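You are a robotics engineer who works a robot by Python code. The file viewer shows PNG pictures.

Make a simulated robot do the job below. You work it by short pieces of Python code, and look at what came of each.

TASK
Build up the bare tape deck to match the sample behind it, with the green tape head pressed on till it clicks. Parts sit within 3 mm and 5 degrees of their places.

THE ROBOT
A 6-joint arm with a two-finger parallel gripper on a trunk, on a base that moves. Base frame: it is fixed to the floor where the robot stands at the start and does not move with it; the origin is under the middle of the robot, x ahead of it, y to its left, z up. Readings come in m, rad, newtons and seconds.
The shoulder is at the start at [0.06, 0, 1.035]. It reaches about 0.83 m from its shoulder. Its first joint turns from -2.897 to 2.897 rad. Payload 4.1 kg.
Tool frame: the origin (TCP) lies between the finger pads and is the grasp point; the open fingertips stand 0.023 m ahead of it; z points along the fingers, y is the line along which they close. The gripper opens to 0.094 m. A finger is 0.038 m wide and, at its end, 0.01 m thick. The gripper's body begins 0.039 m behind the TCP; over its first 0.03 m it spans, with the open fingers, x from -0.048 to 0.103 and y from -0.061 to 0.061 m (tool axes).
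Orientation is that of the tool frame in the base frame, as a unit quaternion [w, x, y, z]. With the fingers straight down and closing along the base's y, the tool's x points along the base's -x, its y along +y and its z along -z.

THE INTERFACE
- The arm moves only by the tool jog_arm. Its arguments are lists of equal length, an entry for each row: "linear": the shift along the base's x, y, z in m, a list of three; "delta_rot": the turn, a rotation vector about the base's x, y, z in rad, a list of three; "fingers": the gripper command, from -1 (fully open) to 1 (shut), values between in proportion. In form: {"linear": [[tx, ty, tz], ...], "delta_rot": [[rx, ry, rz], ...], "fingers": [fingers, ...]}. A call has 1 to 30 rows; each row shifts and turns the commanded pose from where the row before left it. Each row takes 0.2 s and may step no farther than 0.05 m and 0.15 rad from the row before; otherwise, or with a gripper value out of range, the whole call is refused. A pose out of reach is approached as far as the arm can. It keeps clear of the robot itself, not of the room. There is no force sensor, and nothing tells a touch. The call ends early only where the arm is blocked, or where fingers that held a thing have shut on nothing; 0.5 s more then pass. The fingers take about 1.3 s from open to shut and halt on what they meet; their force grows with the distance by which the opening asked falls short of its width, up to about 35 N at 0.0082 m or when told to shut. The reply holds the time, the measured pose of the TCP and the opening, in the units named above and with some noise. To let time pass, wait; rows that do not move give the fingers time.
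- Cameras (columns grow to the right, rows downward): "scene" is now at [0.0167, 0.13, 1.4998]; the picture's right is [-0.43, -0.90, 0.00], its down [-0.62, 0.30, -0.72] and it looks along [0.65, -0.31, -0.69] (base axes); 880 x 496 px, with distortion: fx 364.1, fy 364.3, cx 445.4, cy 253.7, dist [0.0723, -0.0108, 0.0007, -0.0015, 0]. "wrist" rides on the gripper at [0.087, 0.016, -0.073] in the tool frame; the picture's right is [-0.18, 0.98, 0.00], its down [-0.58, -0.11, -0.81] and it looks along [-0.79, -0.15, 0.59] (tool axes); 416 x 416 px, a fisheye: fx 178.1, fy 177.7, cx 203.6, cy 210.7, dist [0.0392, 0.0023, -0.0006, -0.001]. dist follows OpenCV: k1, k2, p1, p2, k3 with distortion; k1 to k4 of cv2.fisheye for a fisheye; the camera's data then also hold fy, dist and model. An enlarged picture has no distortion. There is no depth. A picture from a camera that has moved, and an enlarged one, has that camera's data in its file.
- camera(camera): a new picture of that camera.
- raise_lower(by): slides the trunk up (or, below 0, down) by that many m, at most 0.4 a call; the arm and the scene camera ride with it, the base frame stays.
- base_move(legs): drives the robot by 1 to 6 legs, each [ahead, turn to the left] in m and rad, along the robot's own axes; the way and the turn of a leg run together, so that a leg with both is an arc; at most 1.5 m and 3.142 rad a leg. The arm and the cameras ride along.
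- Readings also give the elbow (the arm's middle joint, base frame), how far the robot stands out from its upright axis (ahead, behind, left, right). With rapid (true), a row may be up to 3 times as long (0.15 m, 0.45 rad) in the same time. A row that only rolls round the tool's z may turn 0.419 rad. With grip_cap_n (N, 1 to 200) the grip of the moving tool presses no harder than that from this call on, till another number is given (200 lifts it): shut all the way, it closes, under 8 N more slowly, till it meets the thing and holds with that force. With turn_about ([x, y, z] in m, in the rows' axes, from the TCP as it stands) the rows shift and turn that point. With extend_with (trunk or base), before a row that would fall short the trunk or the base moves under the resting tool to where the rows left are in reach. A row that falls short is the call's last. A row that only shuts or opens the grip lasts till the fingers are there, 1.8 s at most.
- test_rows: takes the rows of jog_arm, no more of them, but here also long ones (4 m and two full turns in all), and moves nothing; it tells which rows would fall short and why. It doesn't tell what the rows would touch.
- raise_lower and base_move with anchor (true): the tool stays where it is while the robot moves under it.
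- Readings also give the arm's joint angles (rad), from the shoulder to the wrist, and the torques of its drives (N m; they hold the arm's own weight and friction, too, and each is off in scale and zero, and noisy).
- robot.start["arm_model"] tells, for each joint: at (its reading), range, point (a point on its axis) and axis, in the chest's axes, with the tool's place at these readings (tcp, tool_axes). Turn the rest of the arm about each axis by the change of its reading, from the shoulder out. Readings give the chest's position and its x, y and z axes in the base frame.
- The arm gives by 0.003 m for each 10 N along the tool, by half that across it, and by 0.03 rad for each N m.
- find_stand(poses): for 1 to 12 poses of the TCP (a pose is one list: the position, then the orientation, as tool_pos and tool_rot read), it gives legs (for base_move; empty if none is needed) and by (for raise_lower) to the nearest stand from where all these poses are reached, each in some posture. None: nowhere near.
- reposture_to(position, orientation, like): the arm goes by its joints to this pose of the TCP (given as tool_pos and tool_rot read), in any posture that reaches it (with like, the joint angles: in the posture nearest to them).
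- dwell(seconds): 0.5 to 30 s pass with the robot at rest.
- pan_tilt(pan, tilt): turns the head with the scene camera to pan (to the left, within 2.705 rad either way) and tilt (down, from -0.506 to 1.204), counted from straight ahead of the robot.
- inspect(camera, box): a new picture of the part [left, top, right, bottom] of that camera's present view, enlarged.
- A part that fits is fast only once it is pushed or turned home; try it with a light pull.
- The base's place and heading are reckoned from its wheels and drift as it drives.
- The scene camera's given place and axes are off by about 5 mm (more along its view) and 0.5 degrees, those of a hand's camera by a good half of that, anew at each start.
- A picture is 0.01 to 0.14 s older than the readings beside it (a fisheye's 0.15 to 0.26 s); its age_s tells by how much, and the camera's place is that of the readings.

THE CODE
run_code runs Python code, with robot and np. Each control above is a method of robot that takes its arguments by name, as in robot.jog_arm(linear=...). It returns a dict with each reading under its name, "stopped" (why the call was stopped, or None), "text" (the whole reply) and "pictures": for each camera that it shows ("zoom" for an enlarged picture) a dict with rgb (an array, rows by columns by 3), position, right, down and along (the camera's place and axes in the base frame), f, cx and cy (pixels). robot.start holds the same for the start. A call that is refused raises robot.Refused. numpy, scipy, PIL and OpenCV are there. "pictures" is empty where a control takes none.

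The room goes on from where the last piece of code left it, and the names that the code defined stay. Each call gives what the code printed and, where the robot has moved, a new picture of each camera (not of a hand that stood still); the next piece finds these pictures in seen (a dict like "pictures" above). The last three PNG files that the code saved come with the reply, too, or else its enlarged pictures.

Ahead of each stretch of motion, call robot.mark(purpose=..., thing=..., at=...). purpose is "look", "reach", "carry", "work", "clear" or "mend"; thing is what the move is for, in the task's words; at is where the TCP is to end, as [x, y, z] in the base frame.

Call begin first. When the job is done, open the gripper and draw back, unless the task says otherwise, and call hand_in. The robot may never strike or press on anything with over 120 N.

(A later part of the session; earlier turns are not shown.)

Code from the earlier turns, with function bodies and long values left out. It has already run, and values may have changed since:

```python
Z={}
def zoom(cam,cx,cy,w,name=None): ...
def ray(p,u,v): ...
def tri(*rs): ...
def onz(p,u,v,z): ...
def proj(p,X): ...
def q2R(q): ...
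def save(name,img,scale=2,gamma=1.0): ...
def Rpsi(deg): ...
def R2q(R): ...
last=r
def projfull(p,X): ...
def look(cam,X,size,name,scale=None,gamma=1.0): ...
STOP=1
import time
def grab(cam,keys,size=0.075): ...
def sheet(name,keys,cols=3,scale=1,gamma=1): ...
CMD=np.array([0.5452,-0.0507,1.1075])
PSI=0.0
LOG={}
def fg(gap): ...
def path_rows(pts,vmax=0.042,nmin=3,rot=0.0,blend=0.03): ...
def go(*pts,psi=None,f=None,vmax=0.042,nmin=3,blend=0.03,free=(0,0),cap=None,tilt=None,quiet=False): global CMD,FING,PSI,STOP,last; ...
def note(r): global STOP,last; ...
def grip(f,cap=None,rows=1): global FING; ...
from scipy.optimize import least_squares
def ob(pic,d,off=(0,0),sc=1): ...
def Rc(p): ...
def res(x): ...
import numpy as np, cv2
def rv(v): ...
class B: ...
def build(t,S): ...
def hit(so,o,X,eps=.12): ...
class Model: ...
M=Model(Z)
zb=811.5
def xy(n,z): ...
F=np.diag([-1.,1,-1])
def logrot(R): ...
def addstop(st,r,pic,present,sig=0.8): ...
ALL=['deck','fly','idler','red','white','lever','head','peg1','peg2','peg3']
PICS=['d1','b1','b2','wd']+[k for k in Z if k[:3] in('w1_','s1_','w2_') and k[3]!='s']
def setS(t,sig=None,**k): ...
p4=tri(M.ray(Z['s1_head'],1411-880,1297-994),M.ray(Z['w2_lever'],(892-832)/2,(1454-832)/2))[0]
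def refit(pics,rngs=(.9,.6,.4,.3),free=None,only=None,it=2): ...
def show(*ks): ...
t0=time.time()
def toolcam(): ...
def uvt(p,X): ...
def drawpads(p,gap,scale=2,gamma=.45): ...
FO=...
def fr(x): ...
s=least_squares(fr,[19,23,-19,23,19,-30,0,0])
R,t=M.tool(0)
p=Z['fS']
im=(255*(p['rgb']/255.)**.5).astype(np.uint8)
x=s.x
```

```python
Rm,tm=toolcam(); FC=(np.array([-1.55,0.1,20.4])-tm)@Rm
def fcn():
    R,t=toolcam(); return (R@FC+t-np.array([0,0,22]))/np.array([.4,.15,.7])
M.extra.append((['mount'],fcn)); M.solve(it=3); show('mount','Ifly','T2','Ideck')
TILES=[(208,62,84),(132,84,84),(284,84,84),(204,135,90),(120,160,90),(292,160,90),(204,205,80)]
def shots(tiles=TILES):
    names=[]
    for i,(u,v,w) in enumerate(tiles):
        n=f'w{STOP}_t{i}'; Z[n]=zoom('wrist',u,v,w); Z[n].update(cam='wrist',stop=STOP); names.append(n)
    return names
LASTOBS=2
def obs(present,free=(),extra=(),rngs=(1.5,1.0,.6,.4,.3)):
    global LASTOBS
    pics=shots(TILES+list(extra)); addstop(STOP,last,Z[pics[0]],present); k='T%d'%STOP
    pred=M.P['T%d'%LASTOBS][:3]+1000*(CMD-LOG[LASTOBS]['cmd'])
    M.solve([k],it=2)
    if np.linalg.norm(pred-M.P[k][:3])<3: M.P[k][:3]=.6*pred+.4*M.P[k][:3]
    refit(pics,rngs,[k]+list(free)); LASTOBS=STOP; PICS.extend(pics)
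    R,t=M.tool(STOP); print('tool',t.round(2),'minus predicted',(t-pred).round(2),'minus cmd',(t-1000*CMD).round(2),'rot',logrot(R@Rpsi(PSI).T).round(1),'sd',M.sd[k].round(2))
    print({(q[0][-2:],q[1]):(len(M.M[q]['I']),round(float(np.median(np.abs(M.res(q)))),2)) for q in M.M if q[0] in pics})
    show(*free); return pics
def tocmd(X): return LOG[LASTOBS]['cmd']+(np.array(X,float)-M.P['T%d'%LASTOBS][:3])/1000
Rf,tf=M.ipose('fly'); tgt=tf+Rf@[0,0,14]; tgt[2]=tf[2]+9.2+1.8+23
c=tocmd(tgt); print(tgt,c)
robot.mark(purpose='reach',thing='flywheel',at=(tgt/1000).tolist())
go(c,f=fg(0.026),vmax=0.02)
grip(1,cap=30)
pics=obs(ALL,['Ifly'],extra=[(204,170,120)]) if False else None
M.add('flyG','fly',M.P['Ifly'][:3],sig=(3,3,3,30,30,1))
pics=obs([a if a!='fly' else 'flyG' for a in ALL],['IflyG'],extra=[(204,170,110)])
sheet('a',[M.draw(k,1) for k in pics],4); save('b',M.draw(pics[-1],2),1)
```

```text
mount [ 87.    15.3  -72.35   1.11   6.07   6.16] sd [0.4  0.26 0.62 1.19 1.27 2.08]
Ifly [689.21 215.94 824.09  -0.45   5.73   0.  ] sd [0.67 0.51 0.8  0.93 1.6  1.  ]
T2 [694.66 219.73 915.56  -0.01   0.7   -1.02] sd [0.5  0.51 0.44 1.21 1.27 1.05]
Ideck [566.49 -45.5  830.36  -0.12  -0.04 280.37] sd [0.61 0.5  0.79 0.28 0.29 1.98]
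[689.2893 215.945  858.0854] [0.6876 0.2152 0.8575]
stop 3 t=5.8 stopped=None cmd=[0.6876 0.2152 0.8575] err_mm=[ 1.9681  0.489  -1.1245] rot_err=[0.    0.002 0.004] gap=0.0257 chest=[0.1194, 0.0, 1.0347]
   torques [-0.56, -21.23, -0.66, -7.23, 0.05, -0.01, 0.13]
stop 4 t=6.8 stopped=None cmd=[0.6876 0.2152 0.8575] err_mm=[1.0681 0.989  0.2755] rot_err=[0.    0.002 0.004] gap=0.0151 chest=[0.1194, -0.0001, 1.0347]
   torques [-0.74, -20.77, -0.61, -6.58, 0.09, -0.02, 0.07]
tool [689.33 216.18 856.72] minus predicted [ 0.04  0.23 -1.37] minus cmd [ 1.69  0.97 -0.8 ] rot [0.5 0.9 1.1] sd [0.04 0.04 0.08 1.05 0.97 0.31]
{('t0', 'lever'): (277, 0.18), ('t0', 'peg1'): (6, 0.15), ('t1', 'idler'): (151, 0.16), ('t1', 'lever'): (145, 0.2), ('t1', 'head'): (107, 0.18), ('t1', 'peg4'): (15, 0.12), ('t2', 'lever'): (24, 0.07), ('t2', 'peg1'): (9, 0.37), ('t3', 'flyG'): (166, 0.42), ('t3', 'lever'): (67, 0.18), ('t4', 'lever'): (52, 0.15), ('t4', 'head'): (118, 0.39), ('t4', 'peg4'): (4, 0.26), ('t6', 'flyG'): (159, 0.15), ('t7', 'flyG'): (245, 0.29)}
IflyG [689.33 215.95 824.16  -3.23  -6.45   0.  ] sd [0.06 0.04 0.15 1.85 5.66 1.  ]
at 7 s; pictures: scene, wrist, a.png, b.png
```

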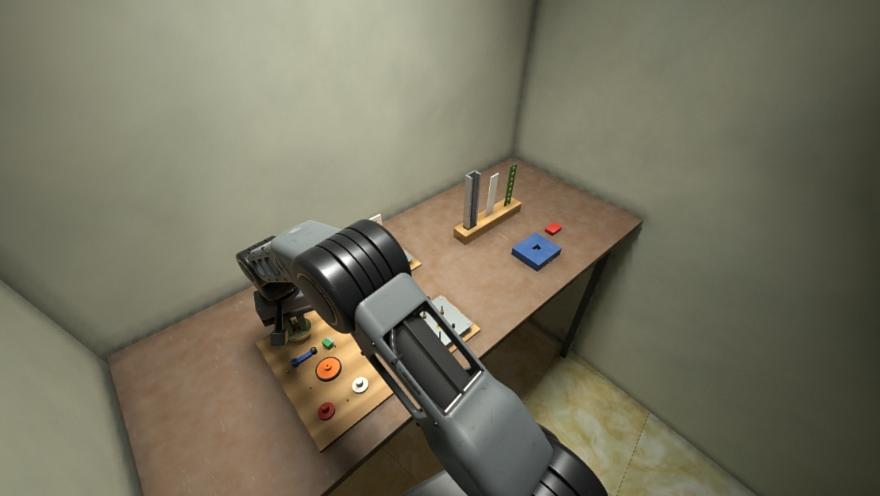

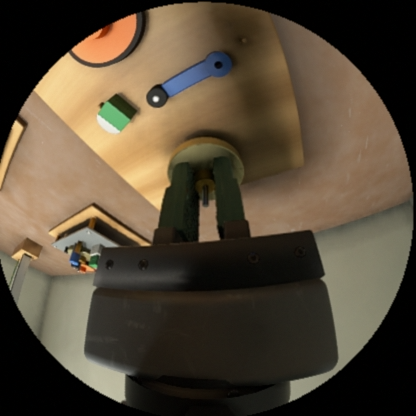

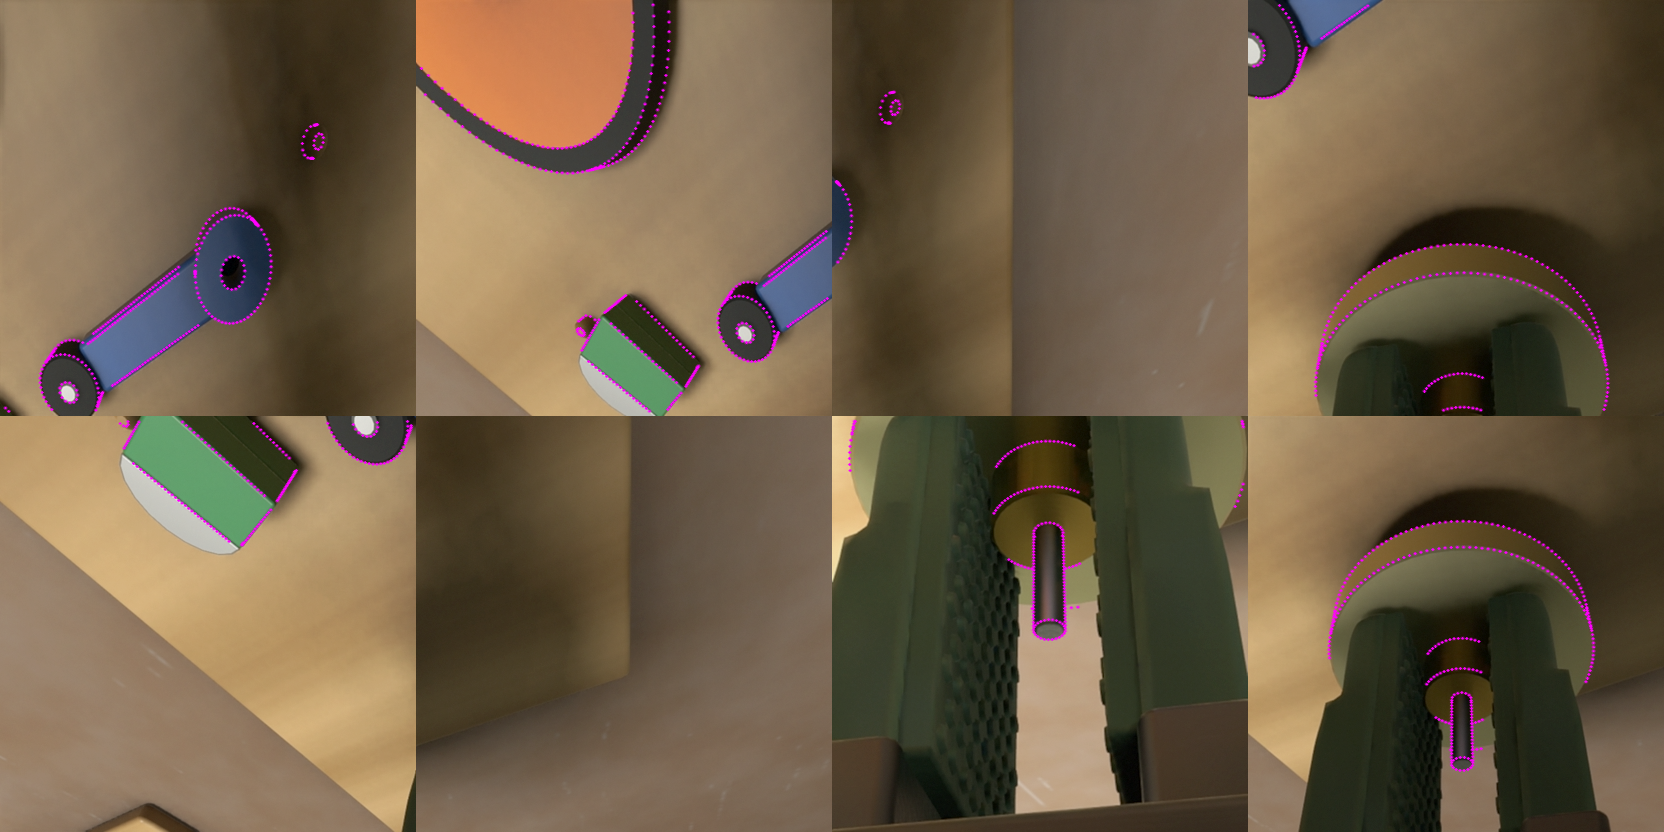

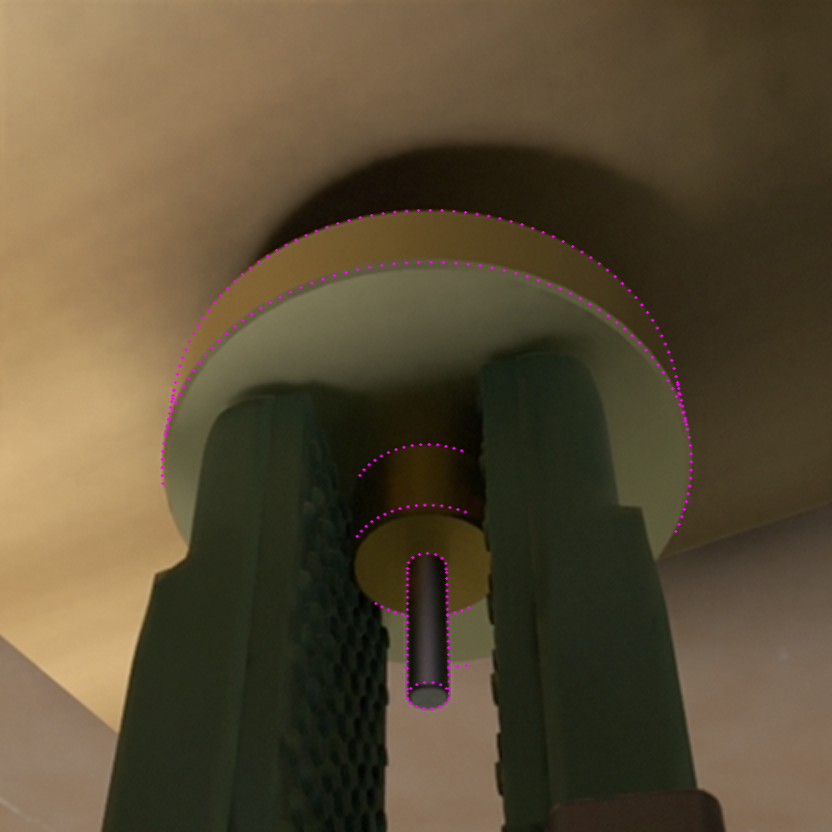

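```python
def dk(x,y,z):
    R,t=M.ipose('deck'); return R@np.array([x,y,z],float)+t
def held(new,old,st,sig=(.7,.7,.7,15,15,1)):
    R,t=M.ipose(old,st); Rt,tt=M.tool(st); Rt=Rt@F; Rl=Rt.T@R; yaw=np.arctan2(Rl[1,0],Rl[0,0]); tl=logrot(Rl@rv([0,0,-1000*yaw]))
    M.inst[new]=(M.inst[old][0],'tool'); M.par('I'+new,np.r_[Rt.T@(t-tt),tl[:2],1000*yaw],np.array(sig,float)); print(new,M.P['I'+new].round(2))
M.solve(it=2)
held('flyH','flyG',4)
S=M.S('deck'); B0=dk(S['bx'],S['by'],S['bh']); print(B0)
tgt=B0+[0,0,26]-M.P['IflyH'][:3]; c=tocmd(tgt); print(tgt,c)
robot.mark(purpose='carry',thing='flywheel',at=(tgt/1000).tolist())
go([CMD[0],CMD[1],0.94],[c[0],c[1],0.945],c,blend=0.04,vmax=0.035)
REST=[a for a in ALL if a!='fly']
pics=obs(REST+['flyH'],['IflyH'],extra=[(204,170,110)])
sheet('a',[M.draw(k,1) for k in pics],4)
look('scene',B0/1000+[0,0,.02],0.2,'b'); look('scene',[.689,.216,.82],0.12,'c')
```

```text
flyH [  0.01  -0.24 -32.52  -4.14 -10.81  -1.68]
[562.1369 -61.4729 831.2269]
[562.1298 -61.2341 889.7513] [ 0.5605 -0.0621  0.8902]
stop 5 t=10.7 stopped=None cmd=[ 0.5605 -0.0621  0.8902] err_mm=[ 0.4854  2.1292 -0.3682] rot_err=[0.    0.002 0.004] gap=0.0151 chest=[0.1195, -0.0002, 1.0347]
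   torques [-0.6, -14.99, -0.53, -6.09, 0.09, 0.02, 0.08]
tool [558.91 -61.31 892.63] minus predicted [-3.22 -0.08  2.88] minus cmd [-1.61  0.82  2.46] rot [0.1 1.8 2. ] sd [0.05 0.03 0.05 0.56 0.88 0.31]
{('t0', 'deck'): (32, 0.44), ('t1', 'deck'): (18, 0.51), ('t2', 'deck'): (160, 0.43), ('t3', 'deck'): (318, 0.4), ('t3', 'flyH'): (168, 0.39), ('t4', 'deck'): (83, 0.24), ('t5', 'deck'): (412, 0.25), ('t6', 'flyH'): (147, 0.22), ('t7', 'deck'): (316, 0.29), ('t7', 'flyH'): (245, 0.41)}
IflyH [ -0.15  -0.22 -32.35  -4.4   -9.78  -1.68] sd [0.05 0.02 0.12 1.36 5.49 1.  ]
at 11 s; pictures: scene, wrist, a.png, b.png, c.png
```

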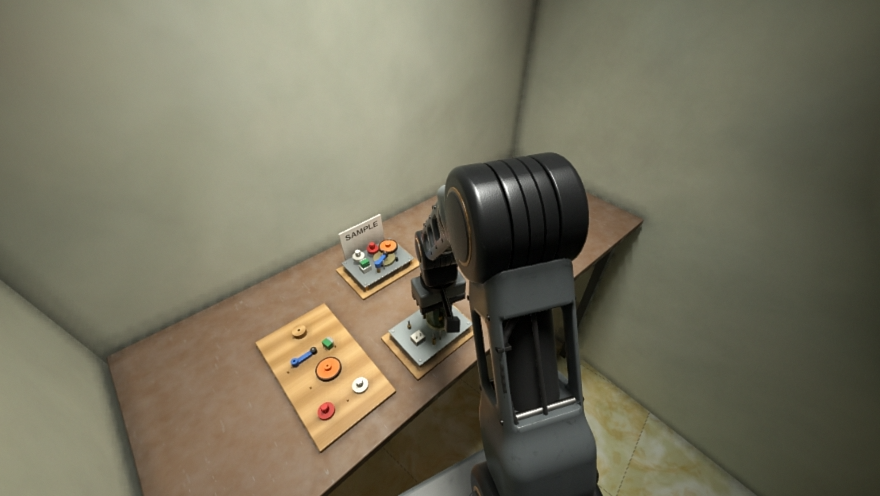

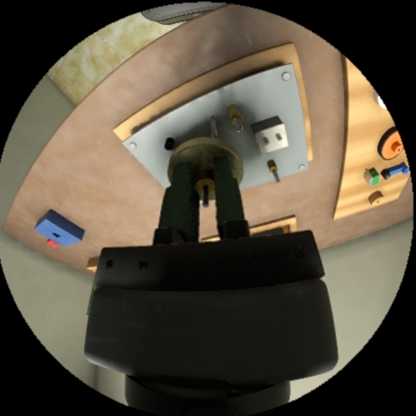

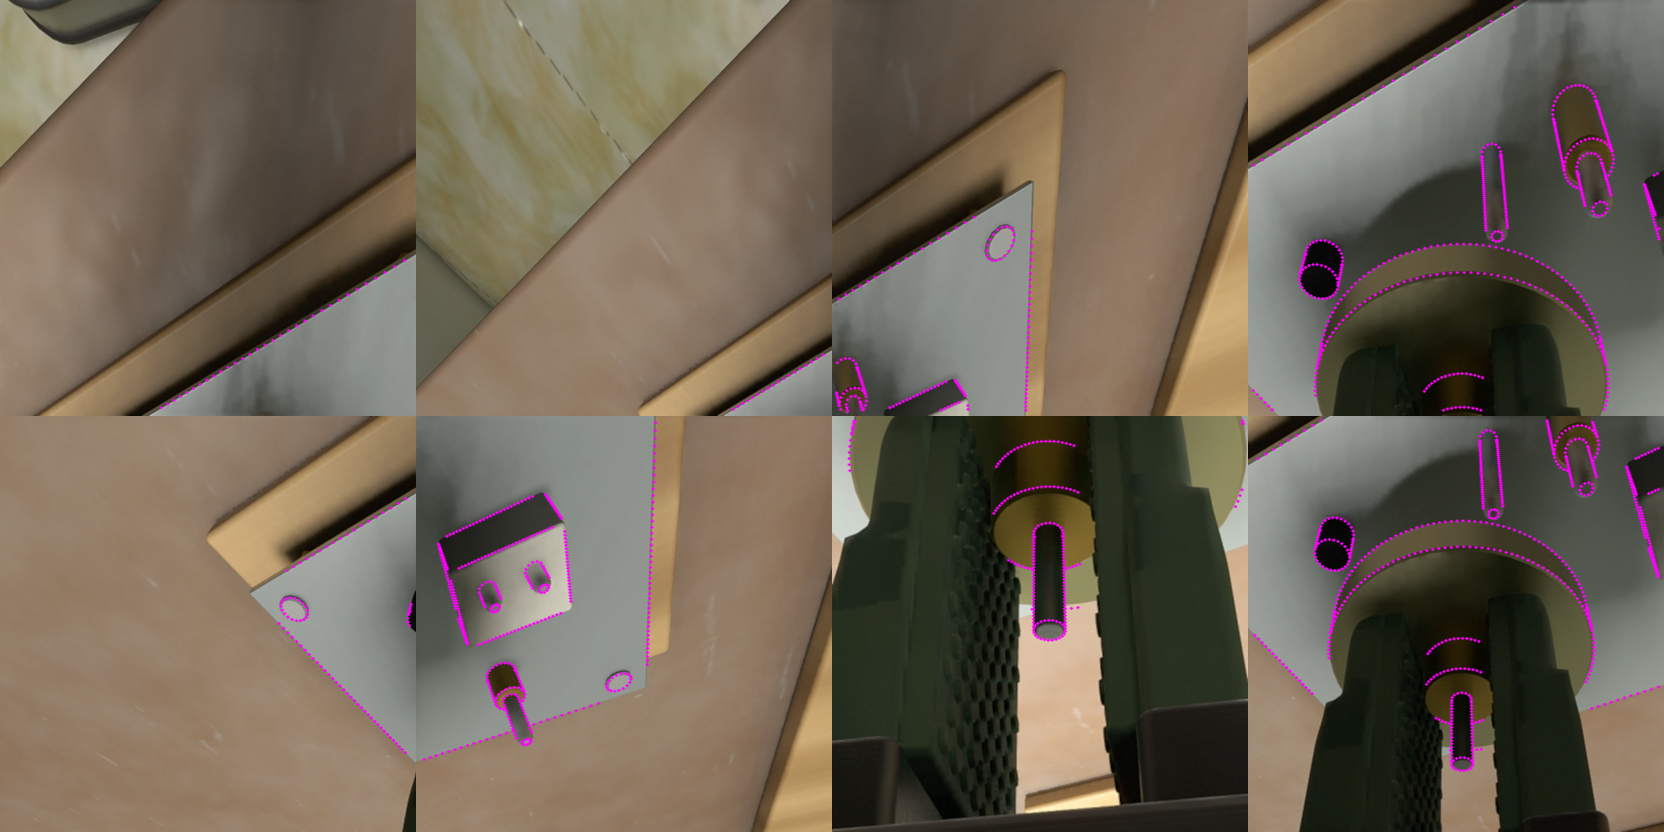

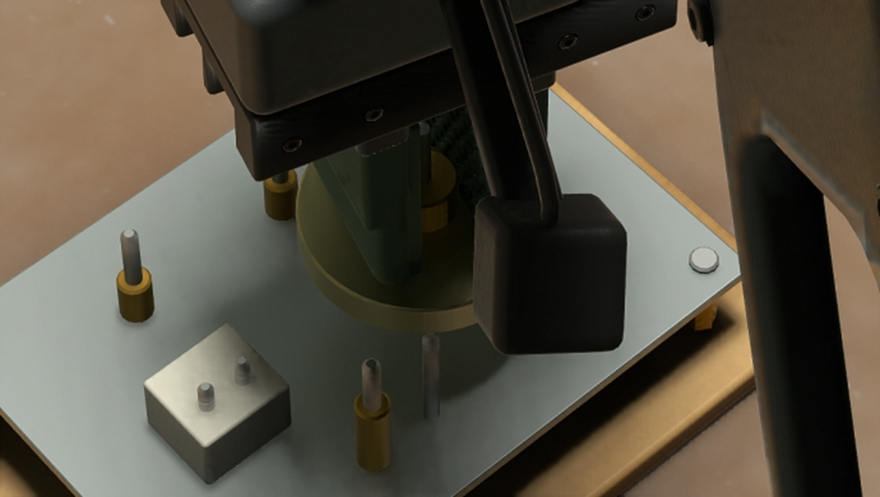

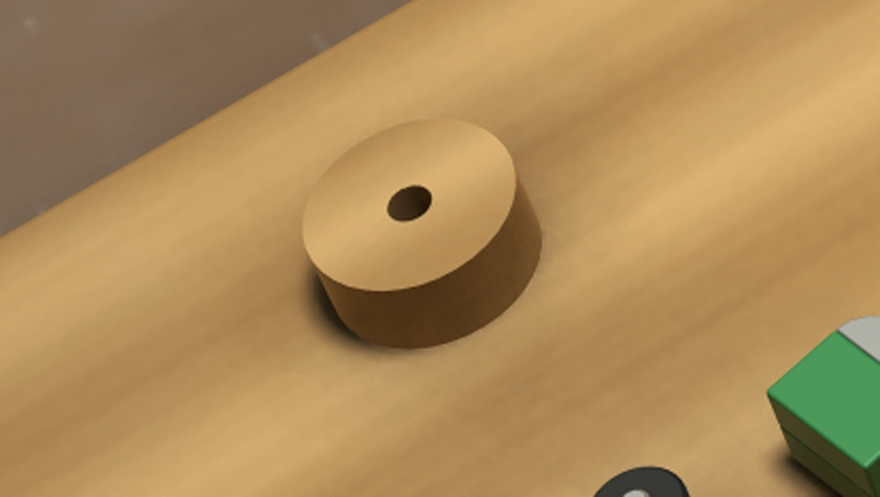

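```python
look('scene',B0/1000+[0,0.01,.025],0.13,'s5_a')
im0=M.draw('s5_a',2,.6)
PICS.append('s5_a')
refit(PICS,(.5,.4,.3))
show('mount','nom','T0','T1','T2','T4','T5','C1','Ideck','IflyH','Sdeck','Sfly','Ilever','Iwhite')
print({(q[0][-2:],q[1]):(len(M.M[q]['I']),round(float(np.median(np.abs(M.res(q)))),2)) for q in M.M if Z[q[0]]['stop']==5})
for st in (2,4,5): print(st,LOG[st]['cmd'],LOG[st]['r']['tool_pos'],LOG[st]['r']['joint angles'])
print(Z['w5_t0']['position'],Z['w4_t0']['position'],Z['w2_fly']['position'])
save('a',im0,1); sheet('b',[M.draw(k,2) for k in ['w5_t3','w5_t5']],2)
```

```text
mount [ 87.12  15.18 -72.1    0.44   4.75   5.45] sd [0.35 0.23 0.47 0.98 1.06 1.7 ]
nom [ 86.92  16.04 -73.39   0.2    0.78   0.72] sd [0.26 0.26 0.26 1.06 1.05 1.06]
T0 [ 424.35  -49.84 1107.67   -0.96    0.38    0.13] sd [0.57 0.55 0.53 1.26 1.33 1.01]
T1 [ 547.78  -50.38 1106.96   -0.33    2.39    1.  ] sd [0.38 0.37 0.38 0.94 1.   0.84]
T2 [694.69 219.95 915.43   0.22   1.01   0.19] sd [0.39 0.38 0.32 1.1  1.17 0.86]
T4 [689.43 216.44 856.72   0.66  -1.18  -1.9 ] sd [0.38 0.38 0.34 1.25 1.21 0.88]
T5 [559.64 -60.89 892.06   0.06  -0.23  -1.66] sd [0.38 0.37 0.32 1.   1.14 0.87]
C1 [ 129.13  132.   1503.     -4.15    2.37   -1.77] sd [0.81 0.87 0.96 0.39 0.59 1.57]
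Ideck [567.21 -44.96 830.17  -0.03  -0.16 283.46] sd [0.49 0.39 0.56 0.28 0.29 1.6 ]
IflyH [ -0.12  -0.22 -32.32  -4.55 -12.84  -1.68] sd [0.35 0.15 0.46 1.63 5.25 1.  ]
Sdeck {'sx': 47.11, 'sy': 67.92, 'sh': 1.26, 'sr': 3.3, 'px': 54.83, 'py': 75.8, 'bx': -8.68, 'by': -14.21, 'bh': 0.48, 'bi': 2.2, 'bo': 6.0, 'Wx': 29.47, 'Wy': 37.22, 'Wh': 28.57, 'Rx': 29.47, 'Ry': -5.38, 'Rh': 28.55, 'Ox': 10.88, 'Oy': -41.55, 'Oh': 30.52, 'Lx': -35.84, 'Ly': 22.03, 'Lh': 35.68, 'Lc': 21.97, 'ch': 11.49, 'cr': 3.98, 'pr': 2.02, 'tr': 1.08, 'Sx': -35.83, 'Sy': 5.29, 'Sh': 29.8, 'Sr': 1.81, 'St': 0.87, 'Mx': -32.82, 'My': -36.29, 'M0': 0.1, 'Mh': 9.69, 'Mr': 4.0, 'kx0': -17.53, 'kx1': 4.41, 'ky': 42.0, 'kw': 11.95, 'kh': 14.82, 'Hx': -9.69, 'Hy': 42.09, 'Hd': 5.03, 'Hh': 22.72, 'Hr': 1.79, 'Ht': 0.92}
Sfly {'dh': 8.8, 'dr': 28.06, 'hh': 18.56, 'hr': 8.0, 'ch': 35.77, 'cr': 1.99}
Ilever [  617.31   236.35   809.59     0.14    -0.61 -1265.67] sd [0.5  0.39 0.57 0.86 0.89 1.63]
Iwhite [512.99 130.91 809.69   0.01  -0.1    0.  ] sd [0.45 0.37 0.57 0.48 0.49 1.  ]
{('t0', 'deck'): (32, 0.26), ('t1', 'deck'): (18, 0.11), ('t2', 'deck'): (159, 0.42), ('t3', 'deck'): (319, 0.31), ('t3', 'flyH'): (168, 0.28), ('t4', 'deck'): (83, 0.25), ('t5', 'deck'): (411, 0.24), ('t6', 'flyH'): (146, 0.16), ('t7', 'deck'): (315, 0.24), ('t7', 'flyH'): (240, 0.23), ('_a', 'deck'): (505, 1.05), ('_a', 'flyH'): (43, 0.69)}
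2 [0.693 0.219 0.915] [0.6952, 0.2196, 0.9144] [-0.401, 0.799, 0.0, 1.285, 0.002, 1.058, 0.398]
4 [0.6876 0.2152 0.8575] [0.6887, 0.2162, 0.8578] [-0.4, 0.874, 0.0, 1.337, 0.002, 0.932, 0.396]
5 [ 0.5605 -0.0621  0.8902] [0.561, -0.06, 0.8898] [0.159, 0.387, 0.0, 2.091, 0.0, 0.667, -0.161]
[ 0.474  -0.0439  0.9644] [0.6029 0.2318 0.9309] [0.6081 0.2358 0.9884]
at 11 s; pictures: s5_a.png, a.png, b.png
```

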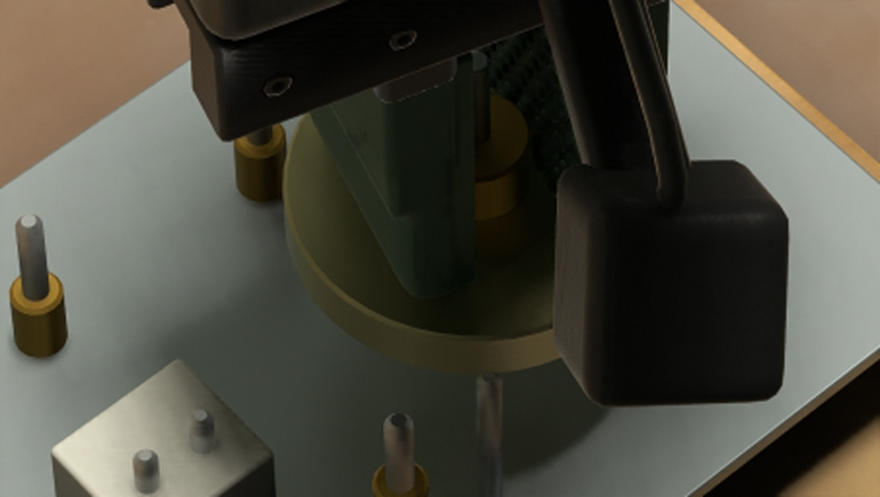

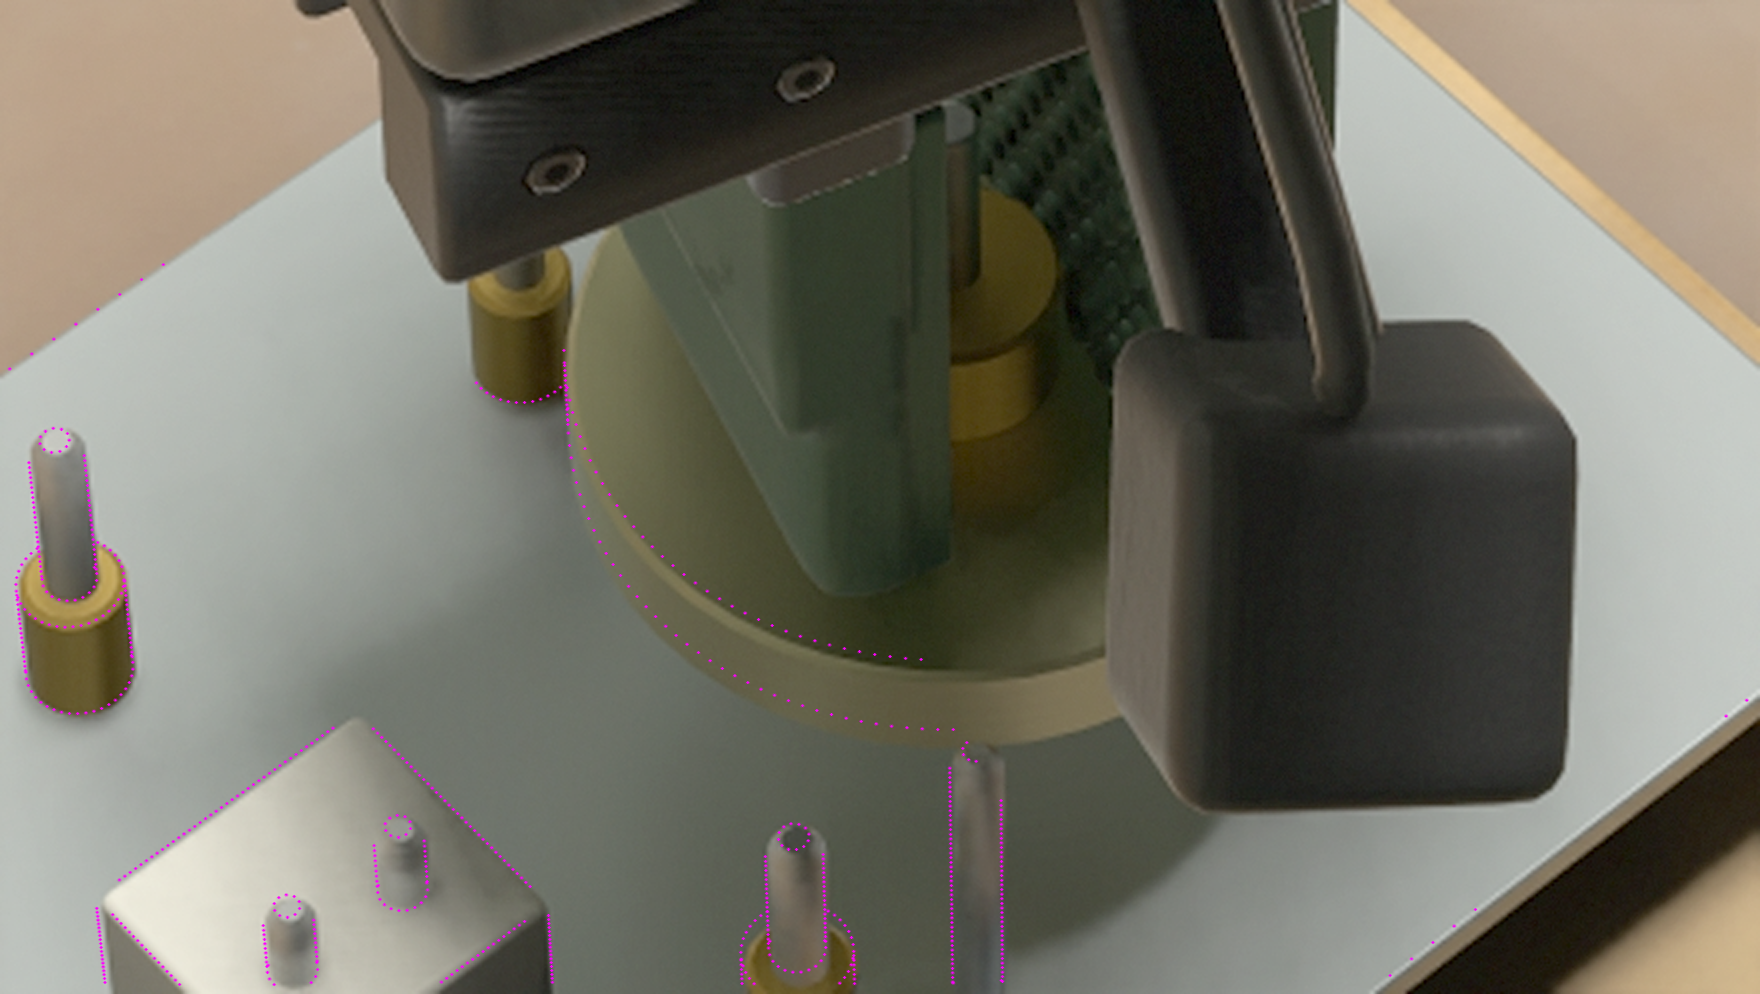

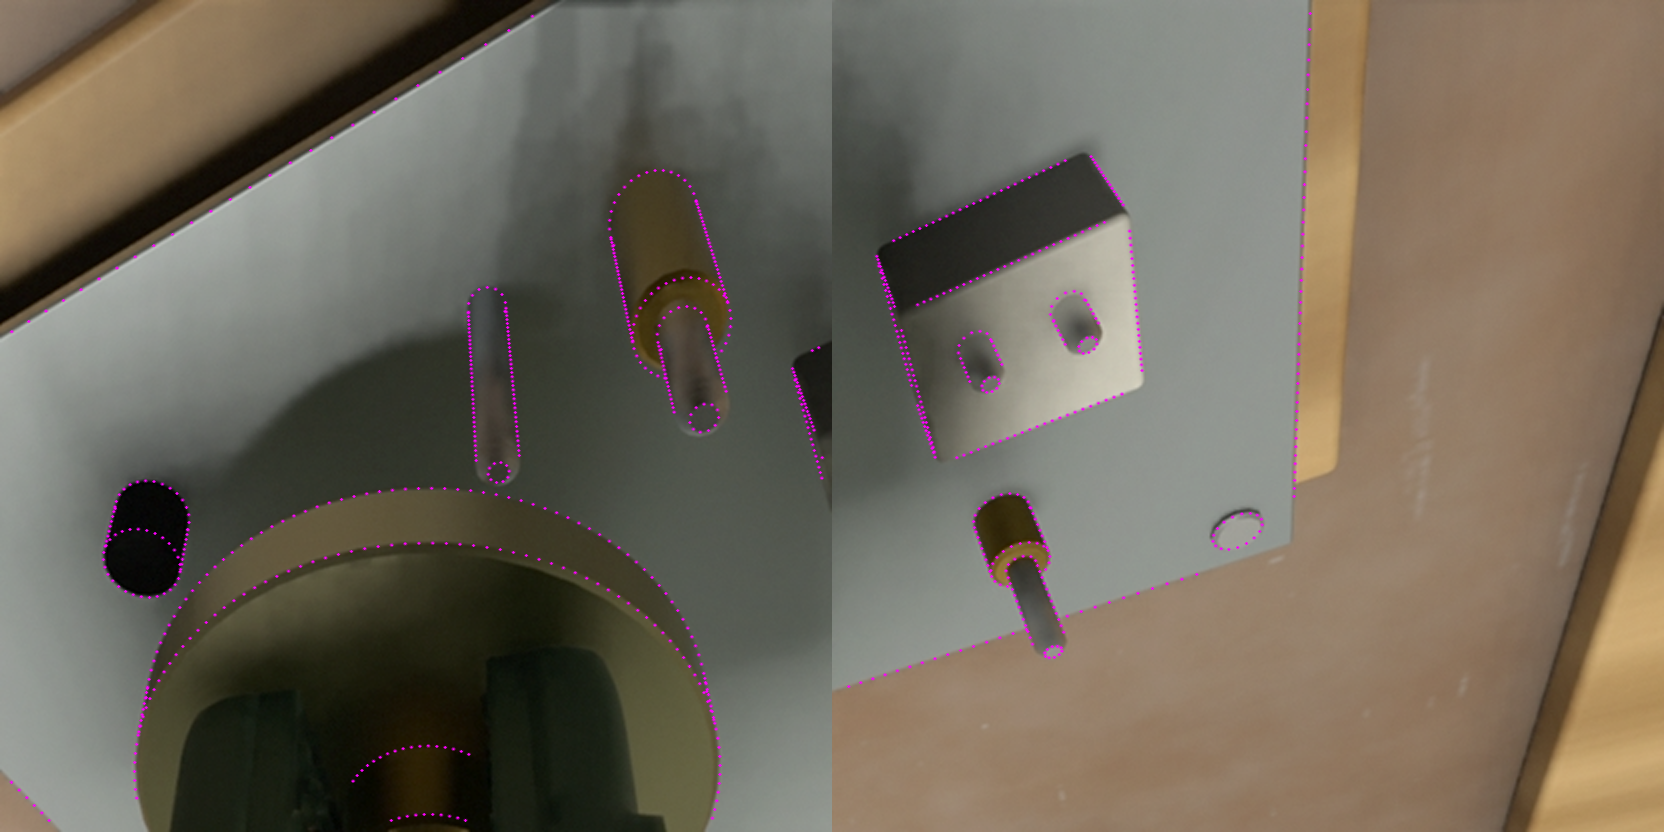

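```python
def settle(): return note(robot.dwell(seconds=0.5))
def drop(names):
    for n in names:
        if n in PICS: PICS.remove(n)
        for k in [k for k in M.M if k[0]==n]: M.M.pop(k)
drop(['s5_a'])
settle()
pics=obs(REST+['flyH'],['IflyH'],extra=[(204,170,110),(372,180,60)])
look('scene',B0/1000+[0,0.01,.025],0.13,'s6_a')
save('a',M.draw('s6_a',2,.6),1); print(Z[pics[0]]['position'],Z[pics[0]]['age_s'],last['joint angles'])
save('b',M.draw(pics[-1],2),1)
```

```text
stop 6 t=11.2 stopped=None cmd=[ 0.5605 -0.0621  0.8902] err_mm=[ 0.4854  2.1292 -0.0682] rot_err=[0.    0.002 0.004] gap=0.0151 chest=[0.1194, -0.0001, 1.0347]
   torques [-0.54, -14.94, -0.94, -6.3, 0.04, 0.09, 0.11]
tool [559.89 -60.94 890.07] minus predicted [ 0.25 -0.05 -1.99] minus cmd [-0.63  1.19 -0.1 ] rot [ 0.5 -0.1  2.7] sd [0.03 0.01 0.04 0.21 0.54 0.11]
{('t0', 'deck'): (32, 0.2), ('t1', 'deck'): (17, 0.15), ('t2', 'deck'): (159, 0.38), ('t3', 'deck'): (307, 0.26), ('t3', 'flyH'): (166, 0.31), ('t4', 'deck'): (88, 0.17), ('t5', 'deck'): (411, 0.23), ('t6', 'flyH'): (142, 0.15), ('t7', 'deck'): (330, 0.21), ('t7', 'flyH'): (237, 0.2), ('t8', 'idler'): (242, 0.1), ('t8', 'lever'): (95, 0.22), ('t8', 'head'): (58, 0.4), ('t8', 'peg4'): (19, 0.3)}
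IflyH [ -0.12  -0.21 -32.33  -4.08 -12.66  -1.68] sd [0.04 0.02 0.08 0.91 3.39 1.  ]
[ 0.474  -0.0438  0.9647] 0.205 [0.159, 0.386, 0.0, 2.091, 0.0, 0.668, -0.161]
at 11 s; pictures: scene, wrist, s6_a.png, a.png, b.png
```

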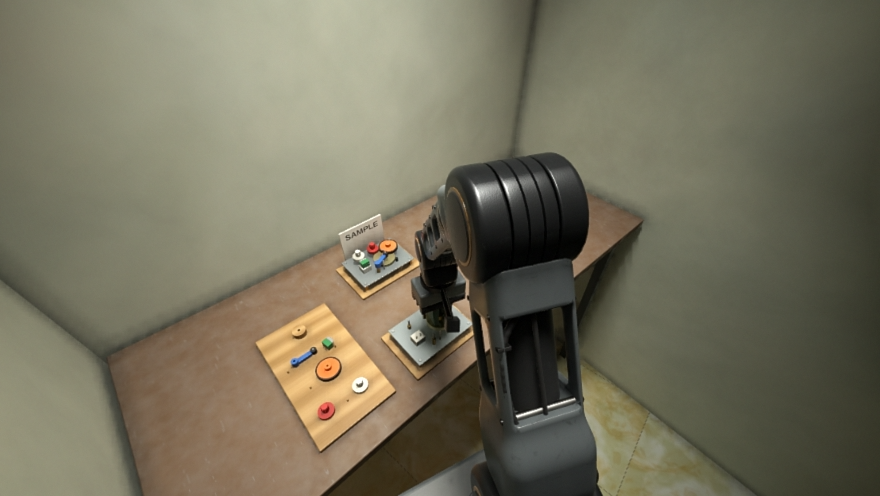

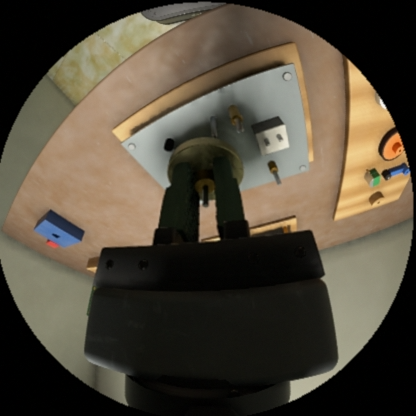

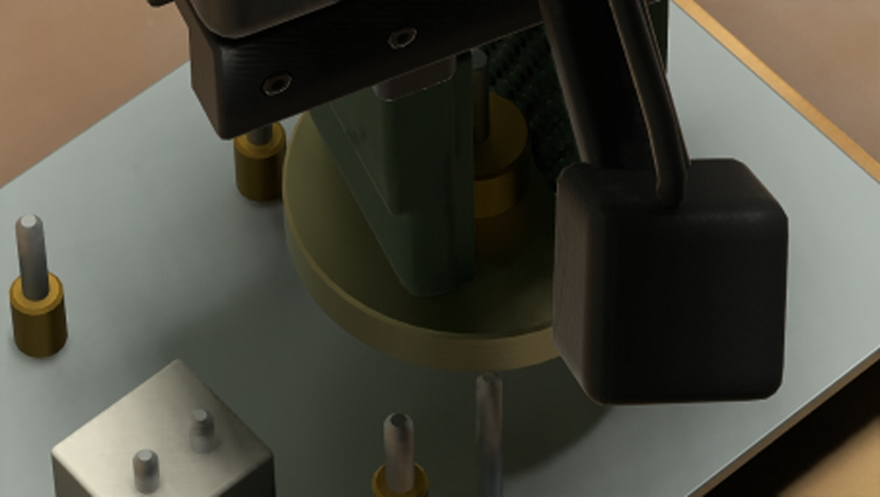

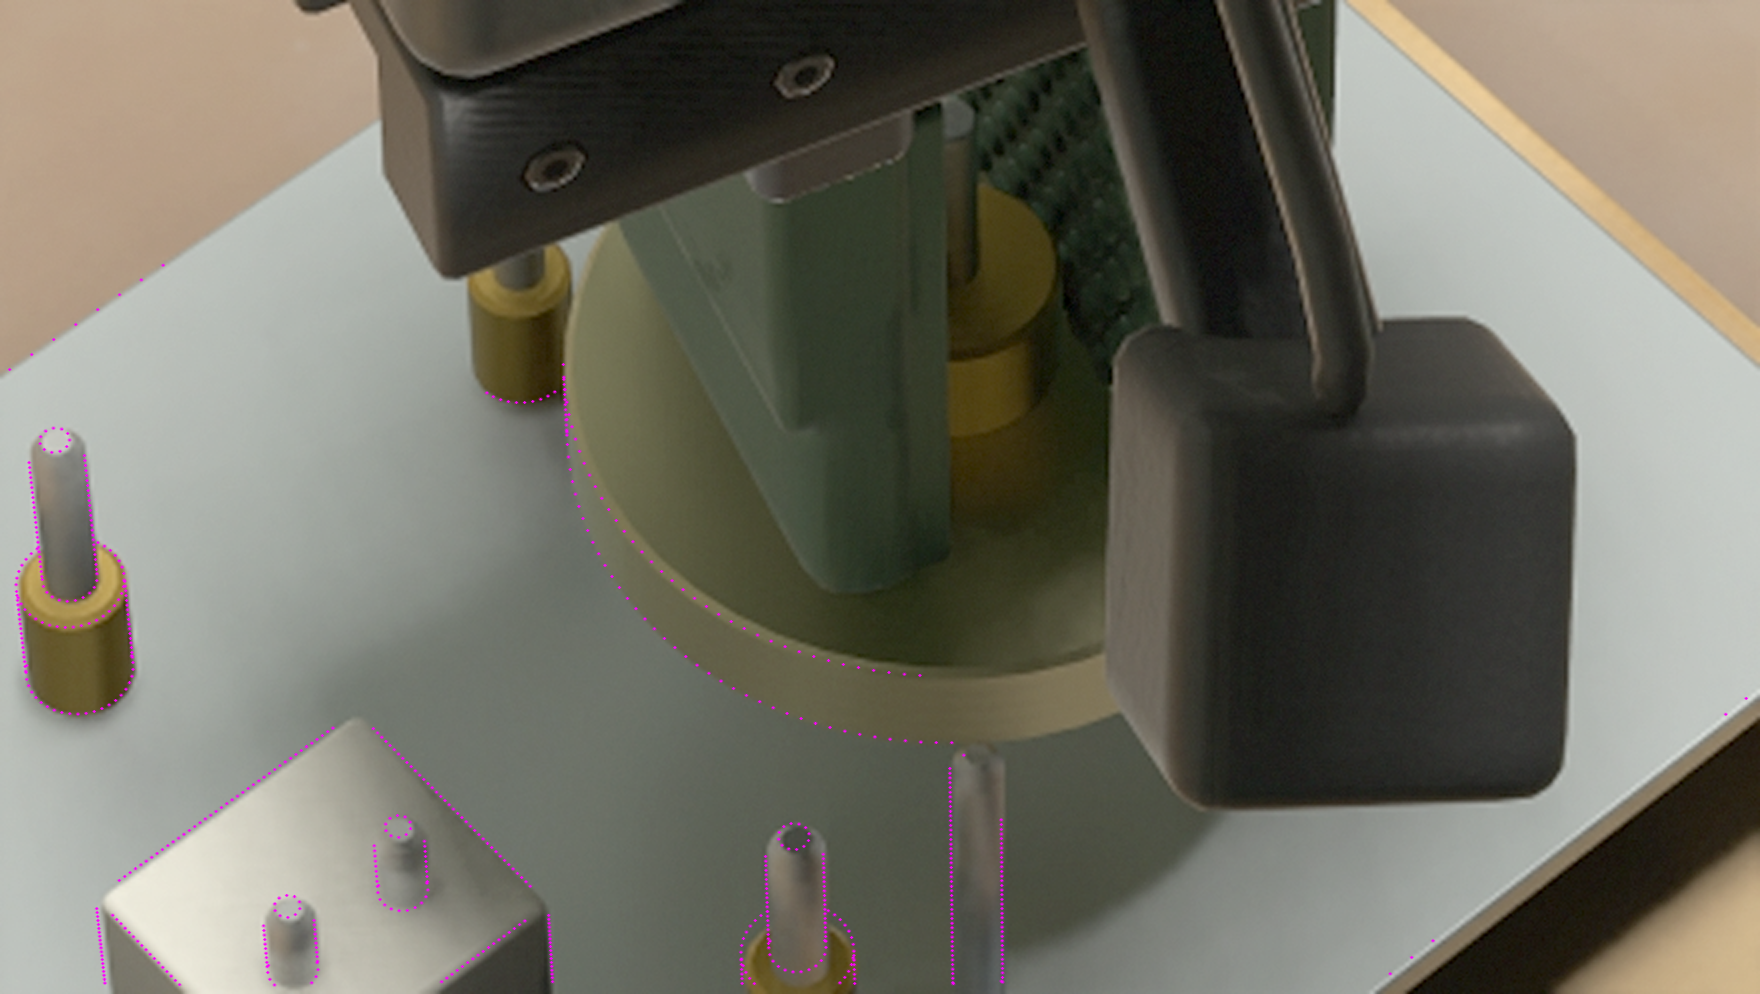

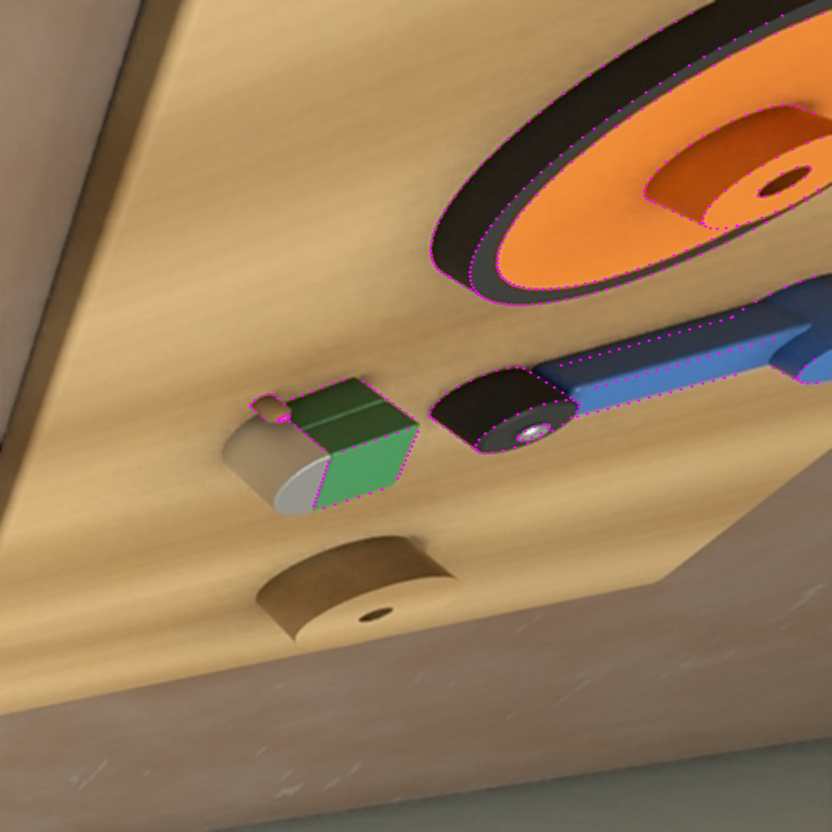

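```python
for st in (1,2,5):
    k='T%d'%st; M.prior[k][1][:3]=3; M.extra=[e for e in M.extra if k not in e[0]]
M.prior['IflyH'][0][3:5]=[-2,-1]; M.prior['IflyH'][1][3:5]=3; M.prior['Ifly'][1][3:5]=1; M.prior['IflyG'][1][3:5]=3
refit(PICS,(.4,.3)); show('mount','T1','T2','T4','T6','Ideck','IflyH','Sfly')
def pt(n,loc=(0,0,0),st=None):
    R,t=M.ipose(n,st or LASTOBS); return R@np.array(loc,float)+t
S=M.S('deck'); B0=dk(S['bx'],S['by'],S['bh'])
d=B0+[0,0,3.5]-pt('flyH',(0,0,-13)); print('move',d)
c=CMD+d/1000
robot.mark(purpose='carry',thing='flywheel',at=c.tolist())
go(c,vmax=0.008); settle()
pics=obs(REST+['flyH'],['IflyH'],extra=[(372,180,60)])
print('left',B0-pt('flyH',(0,0,-13)))
```

```text
mount [ 87.08  14.95 -71.81   0.39   4.61   2.86] sd [0.35 0.24 0.47 0.86 0.96 1.96]
T1 [ 549.29  -49.56 1106.38   -0.45    3.25    1.19] sd [0.49 0.47 0.56 0.84 0.94 0.78]
T2 [694.31 219.68 915.93  -0.08   0.2    0.63] sd [0.51 0.51 0.4  1.11 1.26 0.82]
T4 [689.2  216.14 857.45   0.64  -0.65  -1.49] sd [0.48 0.49 0.4  1.19 1.17 0.83]
T6 [561.18 -60.02 890.75   0.23  -1.44  -1.14] sd [0.47 0.47 0.39 0.84 0.95 0.78]
Ideck [567.98 -44.03 831.34  -0.09  -0.12 286.87] sd [0.55 0.48 0.59 0.27 0.29 1.91]
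IflyH [ -0.48  -0.13 -32.25  -2.12  -2.05  -1.68] sd [0.36 0.15 0.46 1.11 2.19 1.  ]
Sfly {'dh': 8.58, 'dr': 27.93, 'hh': 18.44, 'hr': 7.96, 'ch': 35.49, 'cr': 1.98}
move [  2.9849   0.1405 -10.1863]
stop 7 t=12.3 stopped=None cmd=[ 0.5635 -0.062   0.88  ] err_mm=[ 0.9005  0.6888 -0.5819] rot_err=[0.    0.002 0.004] gap=0.0151 chest=[0.1194, -0.0001, 1.0347]
   torques [0.0, -14.51, -0.64, -5.74, 0.11, -0.06, 0.01]
stop 8 t=12.8 stopped=None cmd=[ 0.5635 -0.062   0.88  ] err_mm=[ 0.7005  0.5888 -0.7819] rot_err=[0.    0.002 0.004] gap=0.0151 chest=[0.1194, -0.0001, 1.0347]
   torques [-0.44, -14.92, -0.89, -6.02, 0.03, 0.09, 0.1]
tool [564.   -60.65 880.35] minus predicted [-0.17 -0.77 -0.21] minus cmd [0.5  1.34 0.37] rot [0.5 0.7 2.8] sd [0.03 0.01 0.04 0.24 0.56 0.13]
{('t0', 'deck'): (29, 0.34), ('t1', 'deck'): (16, 0.06), ('t2', 'deck'): (157, 0.45), ('t3', 'deck'): (309, 0.26), ('t3', 'flyH'): (161, 0.29), ('t4', 'deck'): (101, 0.27), ('t5', 'deck'): (457, 0.26), ('t6', 'deck'): (4, 0.6), ('t6', 'flyH'): (148, 0.18), ('t7', 'idler'): (197, 0.1), ('t7', 'lever'): (79, 0.28), ('t7', 'head'): (62, 0.36), ('t7', 'peg4'): (20, 0.31)}
IflyH [ -0.49  -0.14 -32.24  -2.34  -2.07  -1.68] sd [0.03 0.01 0.05 0.68 1.89 1.  ]
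left [ 0.183   0.7635 -3.2911]
at 13 s; pictures: scene, wrist, 155_zoom.png, 156_zoom.png, 157_zoom.png
```

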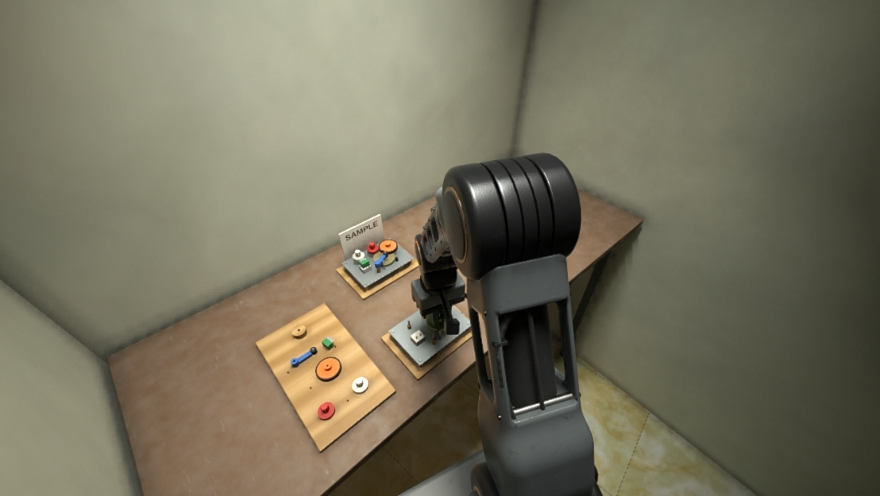

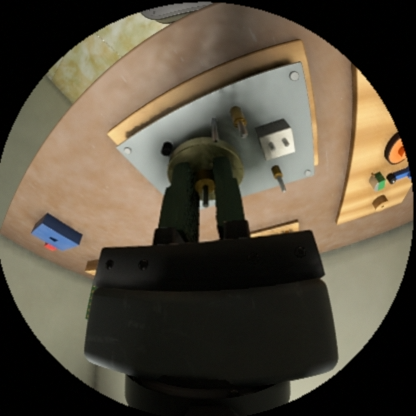

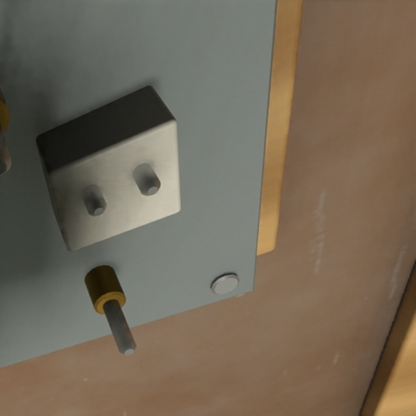

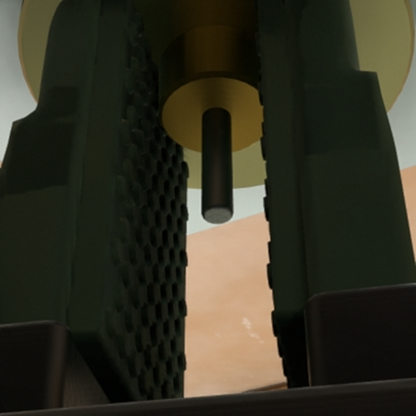

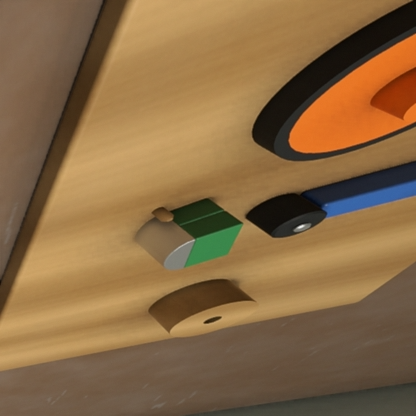

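```python
def zerr(): return 1000*(last['tool_pos'][2]-CMD[2])
c0=CMD.copy(); end=c0+np.array([.2,.9,-16.3])/1000
robot.mark(purpose='carry',thing='flywheel',at=end.tolist())
go(c0+np.array([.2,.9,-1])/1000,c0+np.array([.2,.9,-8.5])/1000,vmax=0.003,blend=0.0005)
if zerr()<0.6:
    go(end,vmax=0.004)
settle()
pics=obs(REST+['flyH'],['IflyH'],extra=[(372,180,60)])
print('left',B0-pt('flyH',(0,0,0)))
sheet('a',[M.draw(k,2) for k in (pics[3],pics[6])],2)
```

```text
stop 9 t=14.1 stopped=None cmd=[ 0.5637 -0.0611  0.8715] err_mm=[ 1.5005  0.5888 -0.3819] rot_err=[0.    0.002 0.004] gap=0.0151 chest=[0.1194, -0.0001, 1.0347]
   torques [-0.94, -15.58, -0.62, -5.99, -0.07, -0.16, 0.08]
stop 10 t=15.1 stopped=None cmd=[ 0.5637 -0.0611  0.8637] err_mm=[-0.0995 -0.9112  1.2181] rot_err=[0.    0.002 0.004] gap=0.0151 chest=[0.1194, -0.0001, 1.0347]
   torques [-0.49, -15.21, -0.59, -5.93, -0.11, 0.04, 0.12]
stop 11 t=15.6 stopped=None cmd=[ 0.5637 -0.0611  0.8637] err_mm=[-0.0995 -0.9112  1.2181] rot_err=[0.    0.002 0.004] gap=0.0151 chest=[0.1194, -0.0001, 1.0347]
   torques [-0.64, -15.07, -0.91, -5.73, 0.01, -0.01, 0.05]
tool [564.11 -60.22 864.7 ] minus predicted [-0.09 -0.47  0.65] minus cmd [0.41 0.87 1.02] rot [0.8 0.7 2.9] sd [0.02 0.01 0.04 0.23 0.54 0.12]
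{('t0', 'deck'): (22, 0.34), ('t1', 'deck'): (9, 0.05), ('t2', 'deck'): (90, 0.5), ('t3', 'deck'): (318, 0.22), ('t3', 'flyH'): (146, 0.36), ('t4', 'deck'): (112, 0.34), ('t5', 'deck'): (520, 0.31), ('t6', 'deck'): (16, 0.29), ('t6', 'flyH'): (145, 0.17), ('t7', 'idler'): (143, 0.08), ('t7', 'lever'): (73, 0.29), ('t7', 'head'): (65, 0.27), ('t7', 'peg4'): (20, 0.29)}
IflyH [ -0.48  -0.14 -32.24  -2.37  -2.38  -1.68] sd [0.03 0.01 0.05 0.64 1.81 1.  ]
left [ 0.0917  0.301  -0.6418]
at 16 s; pictures: scene, wrist, a.png
```

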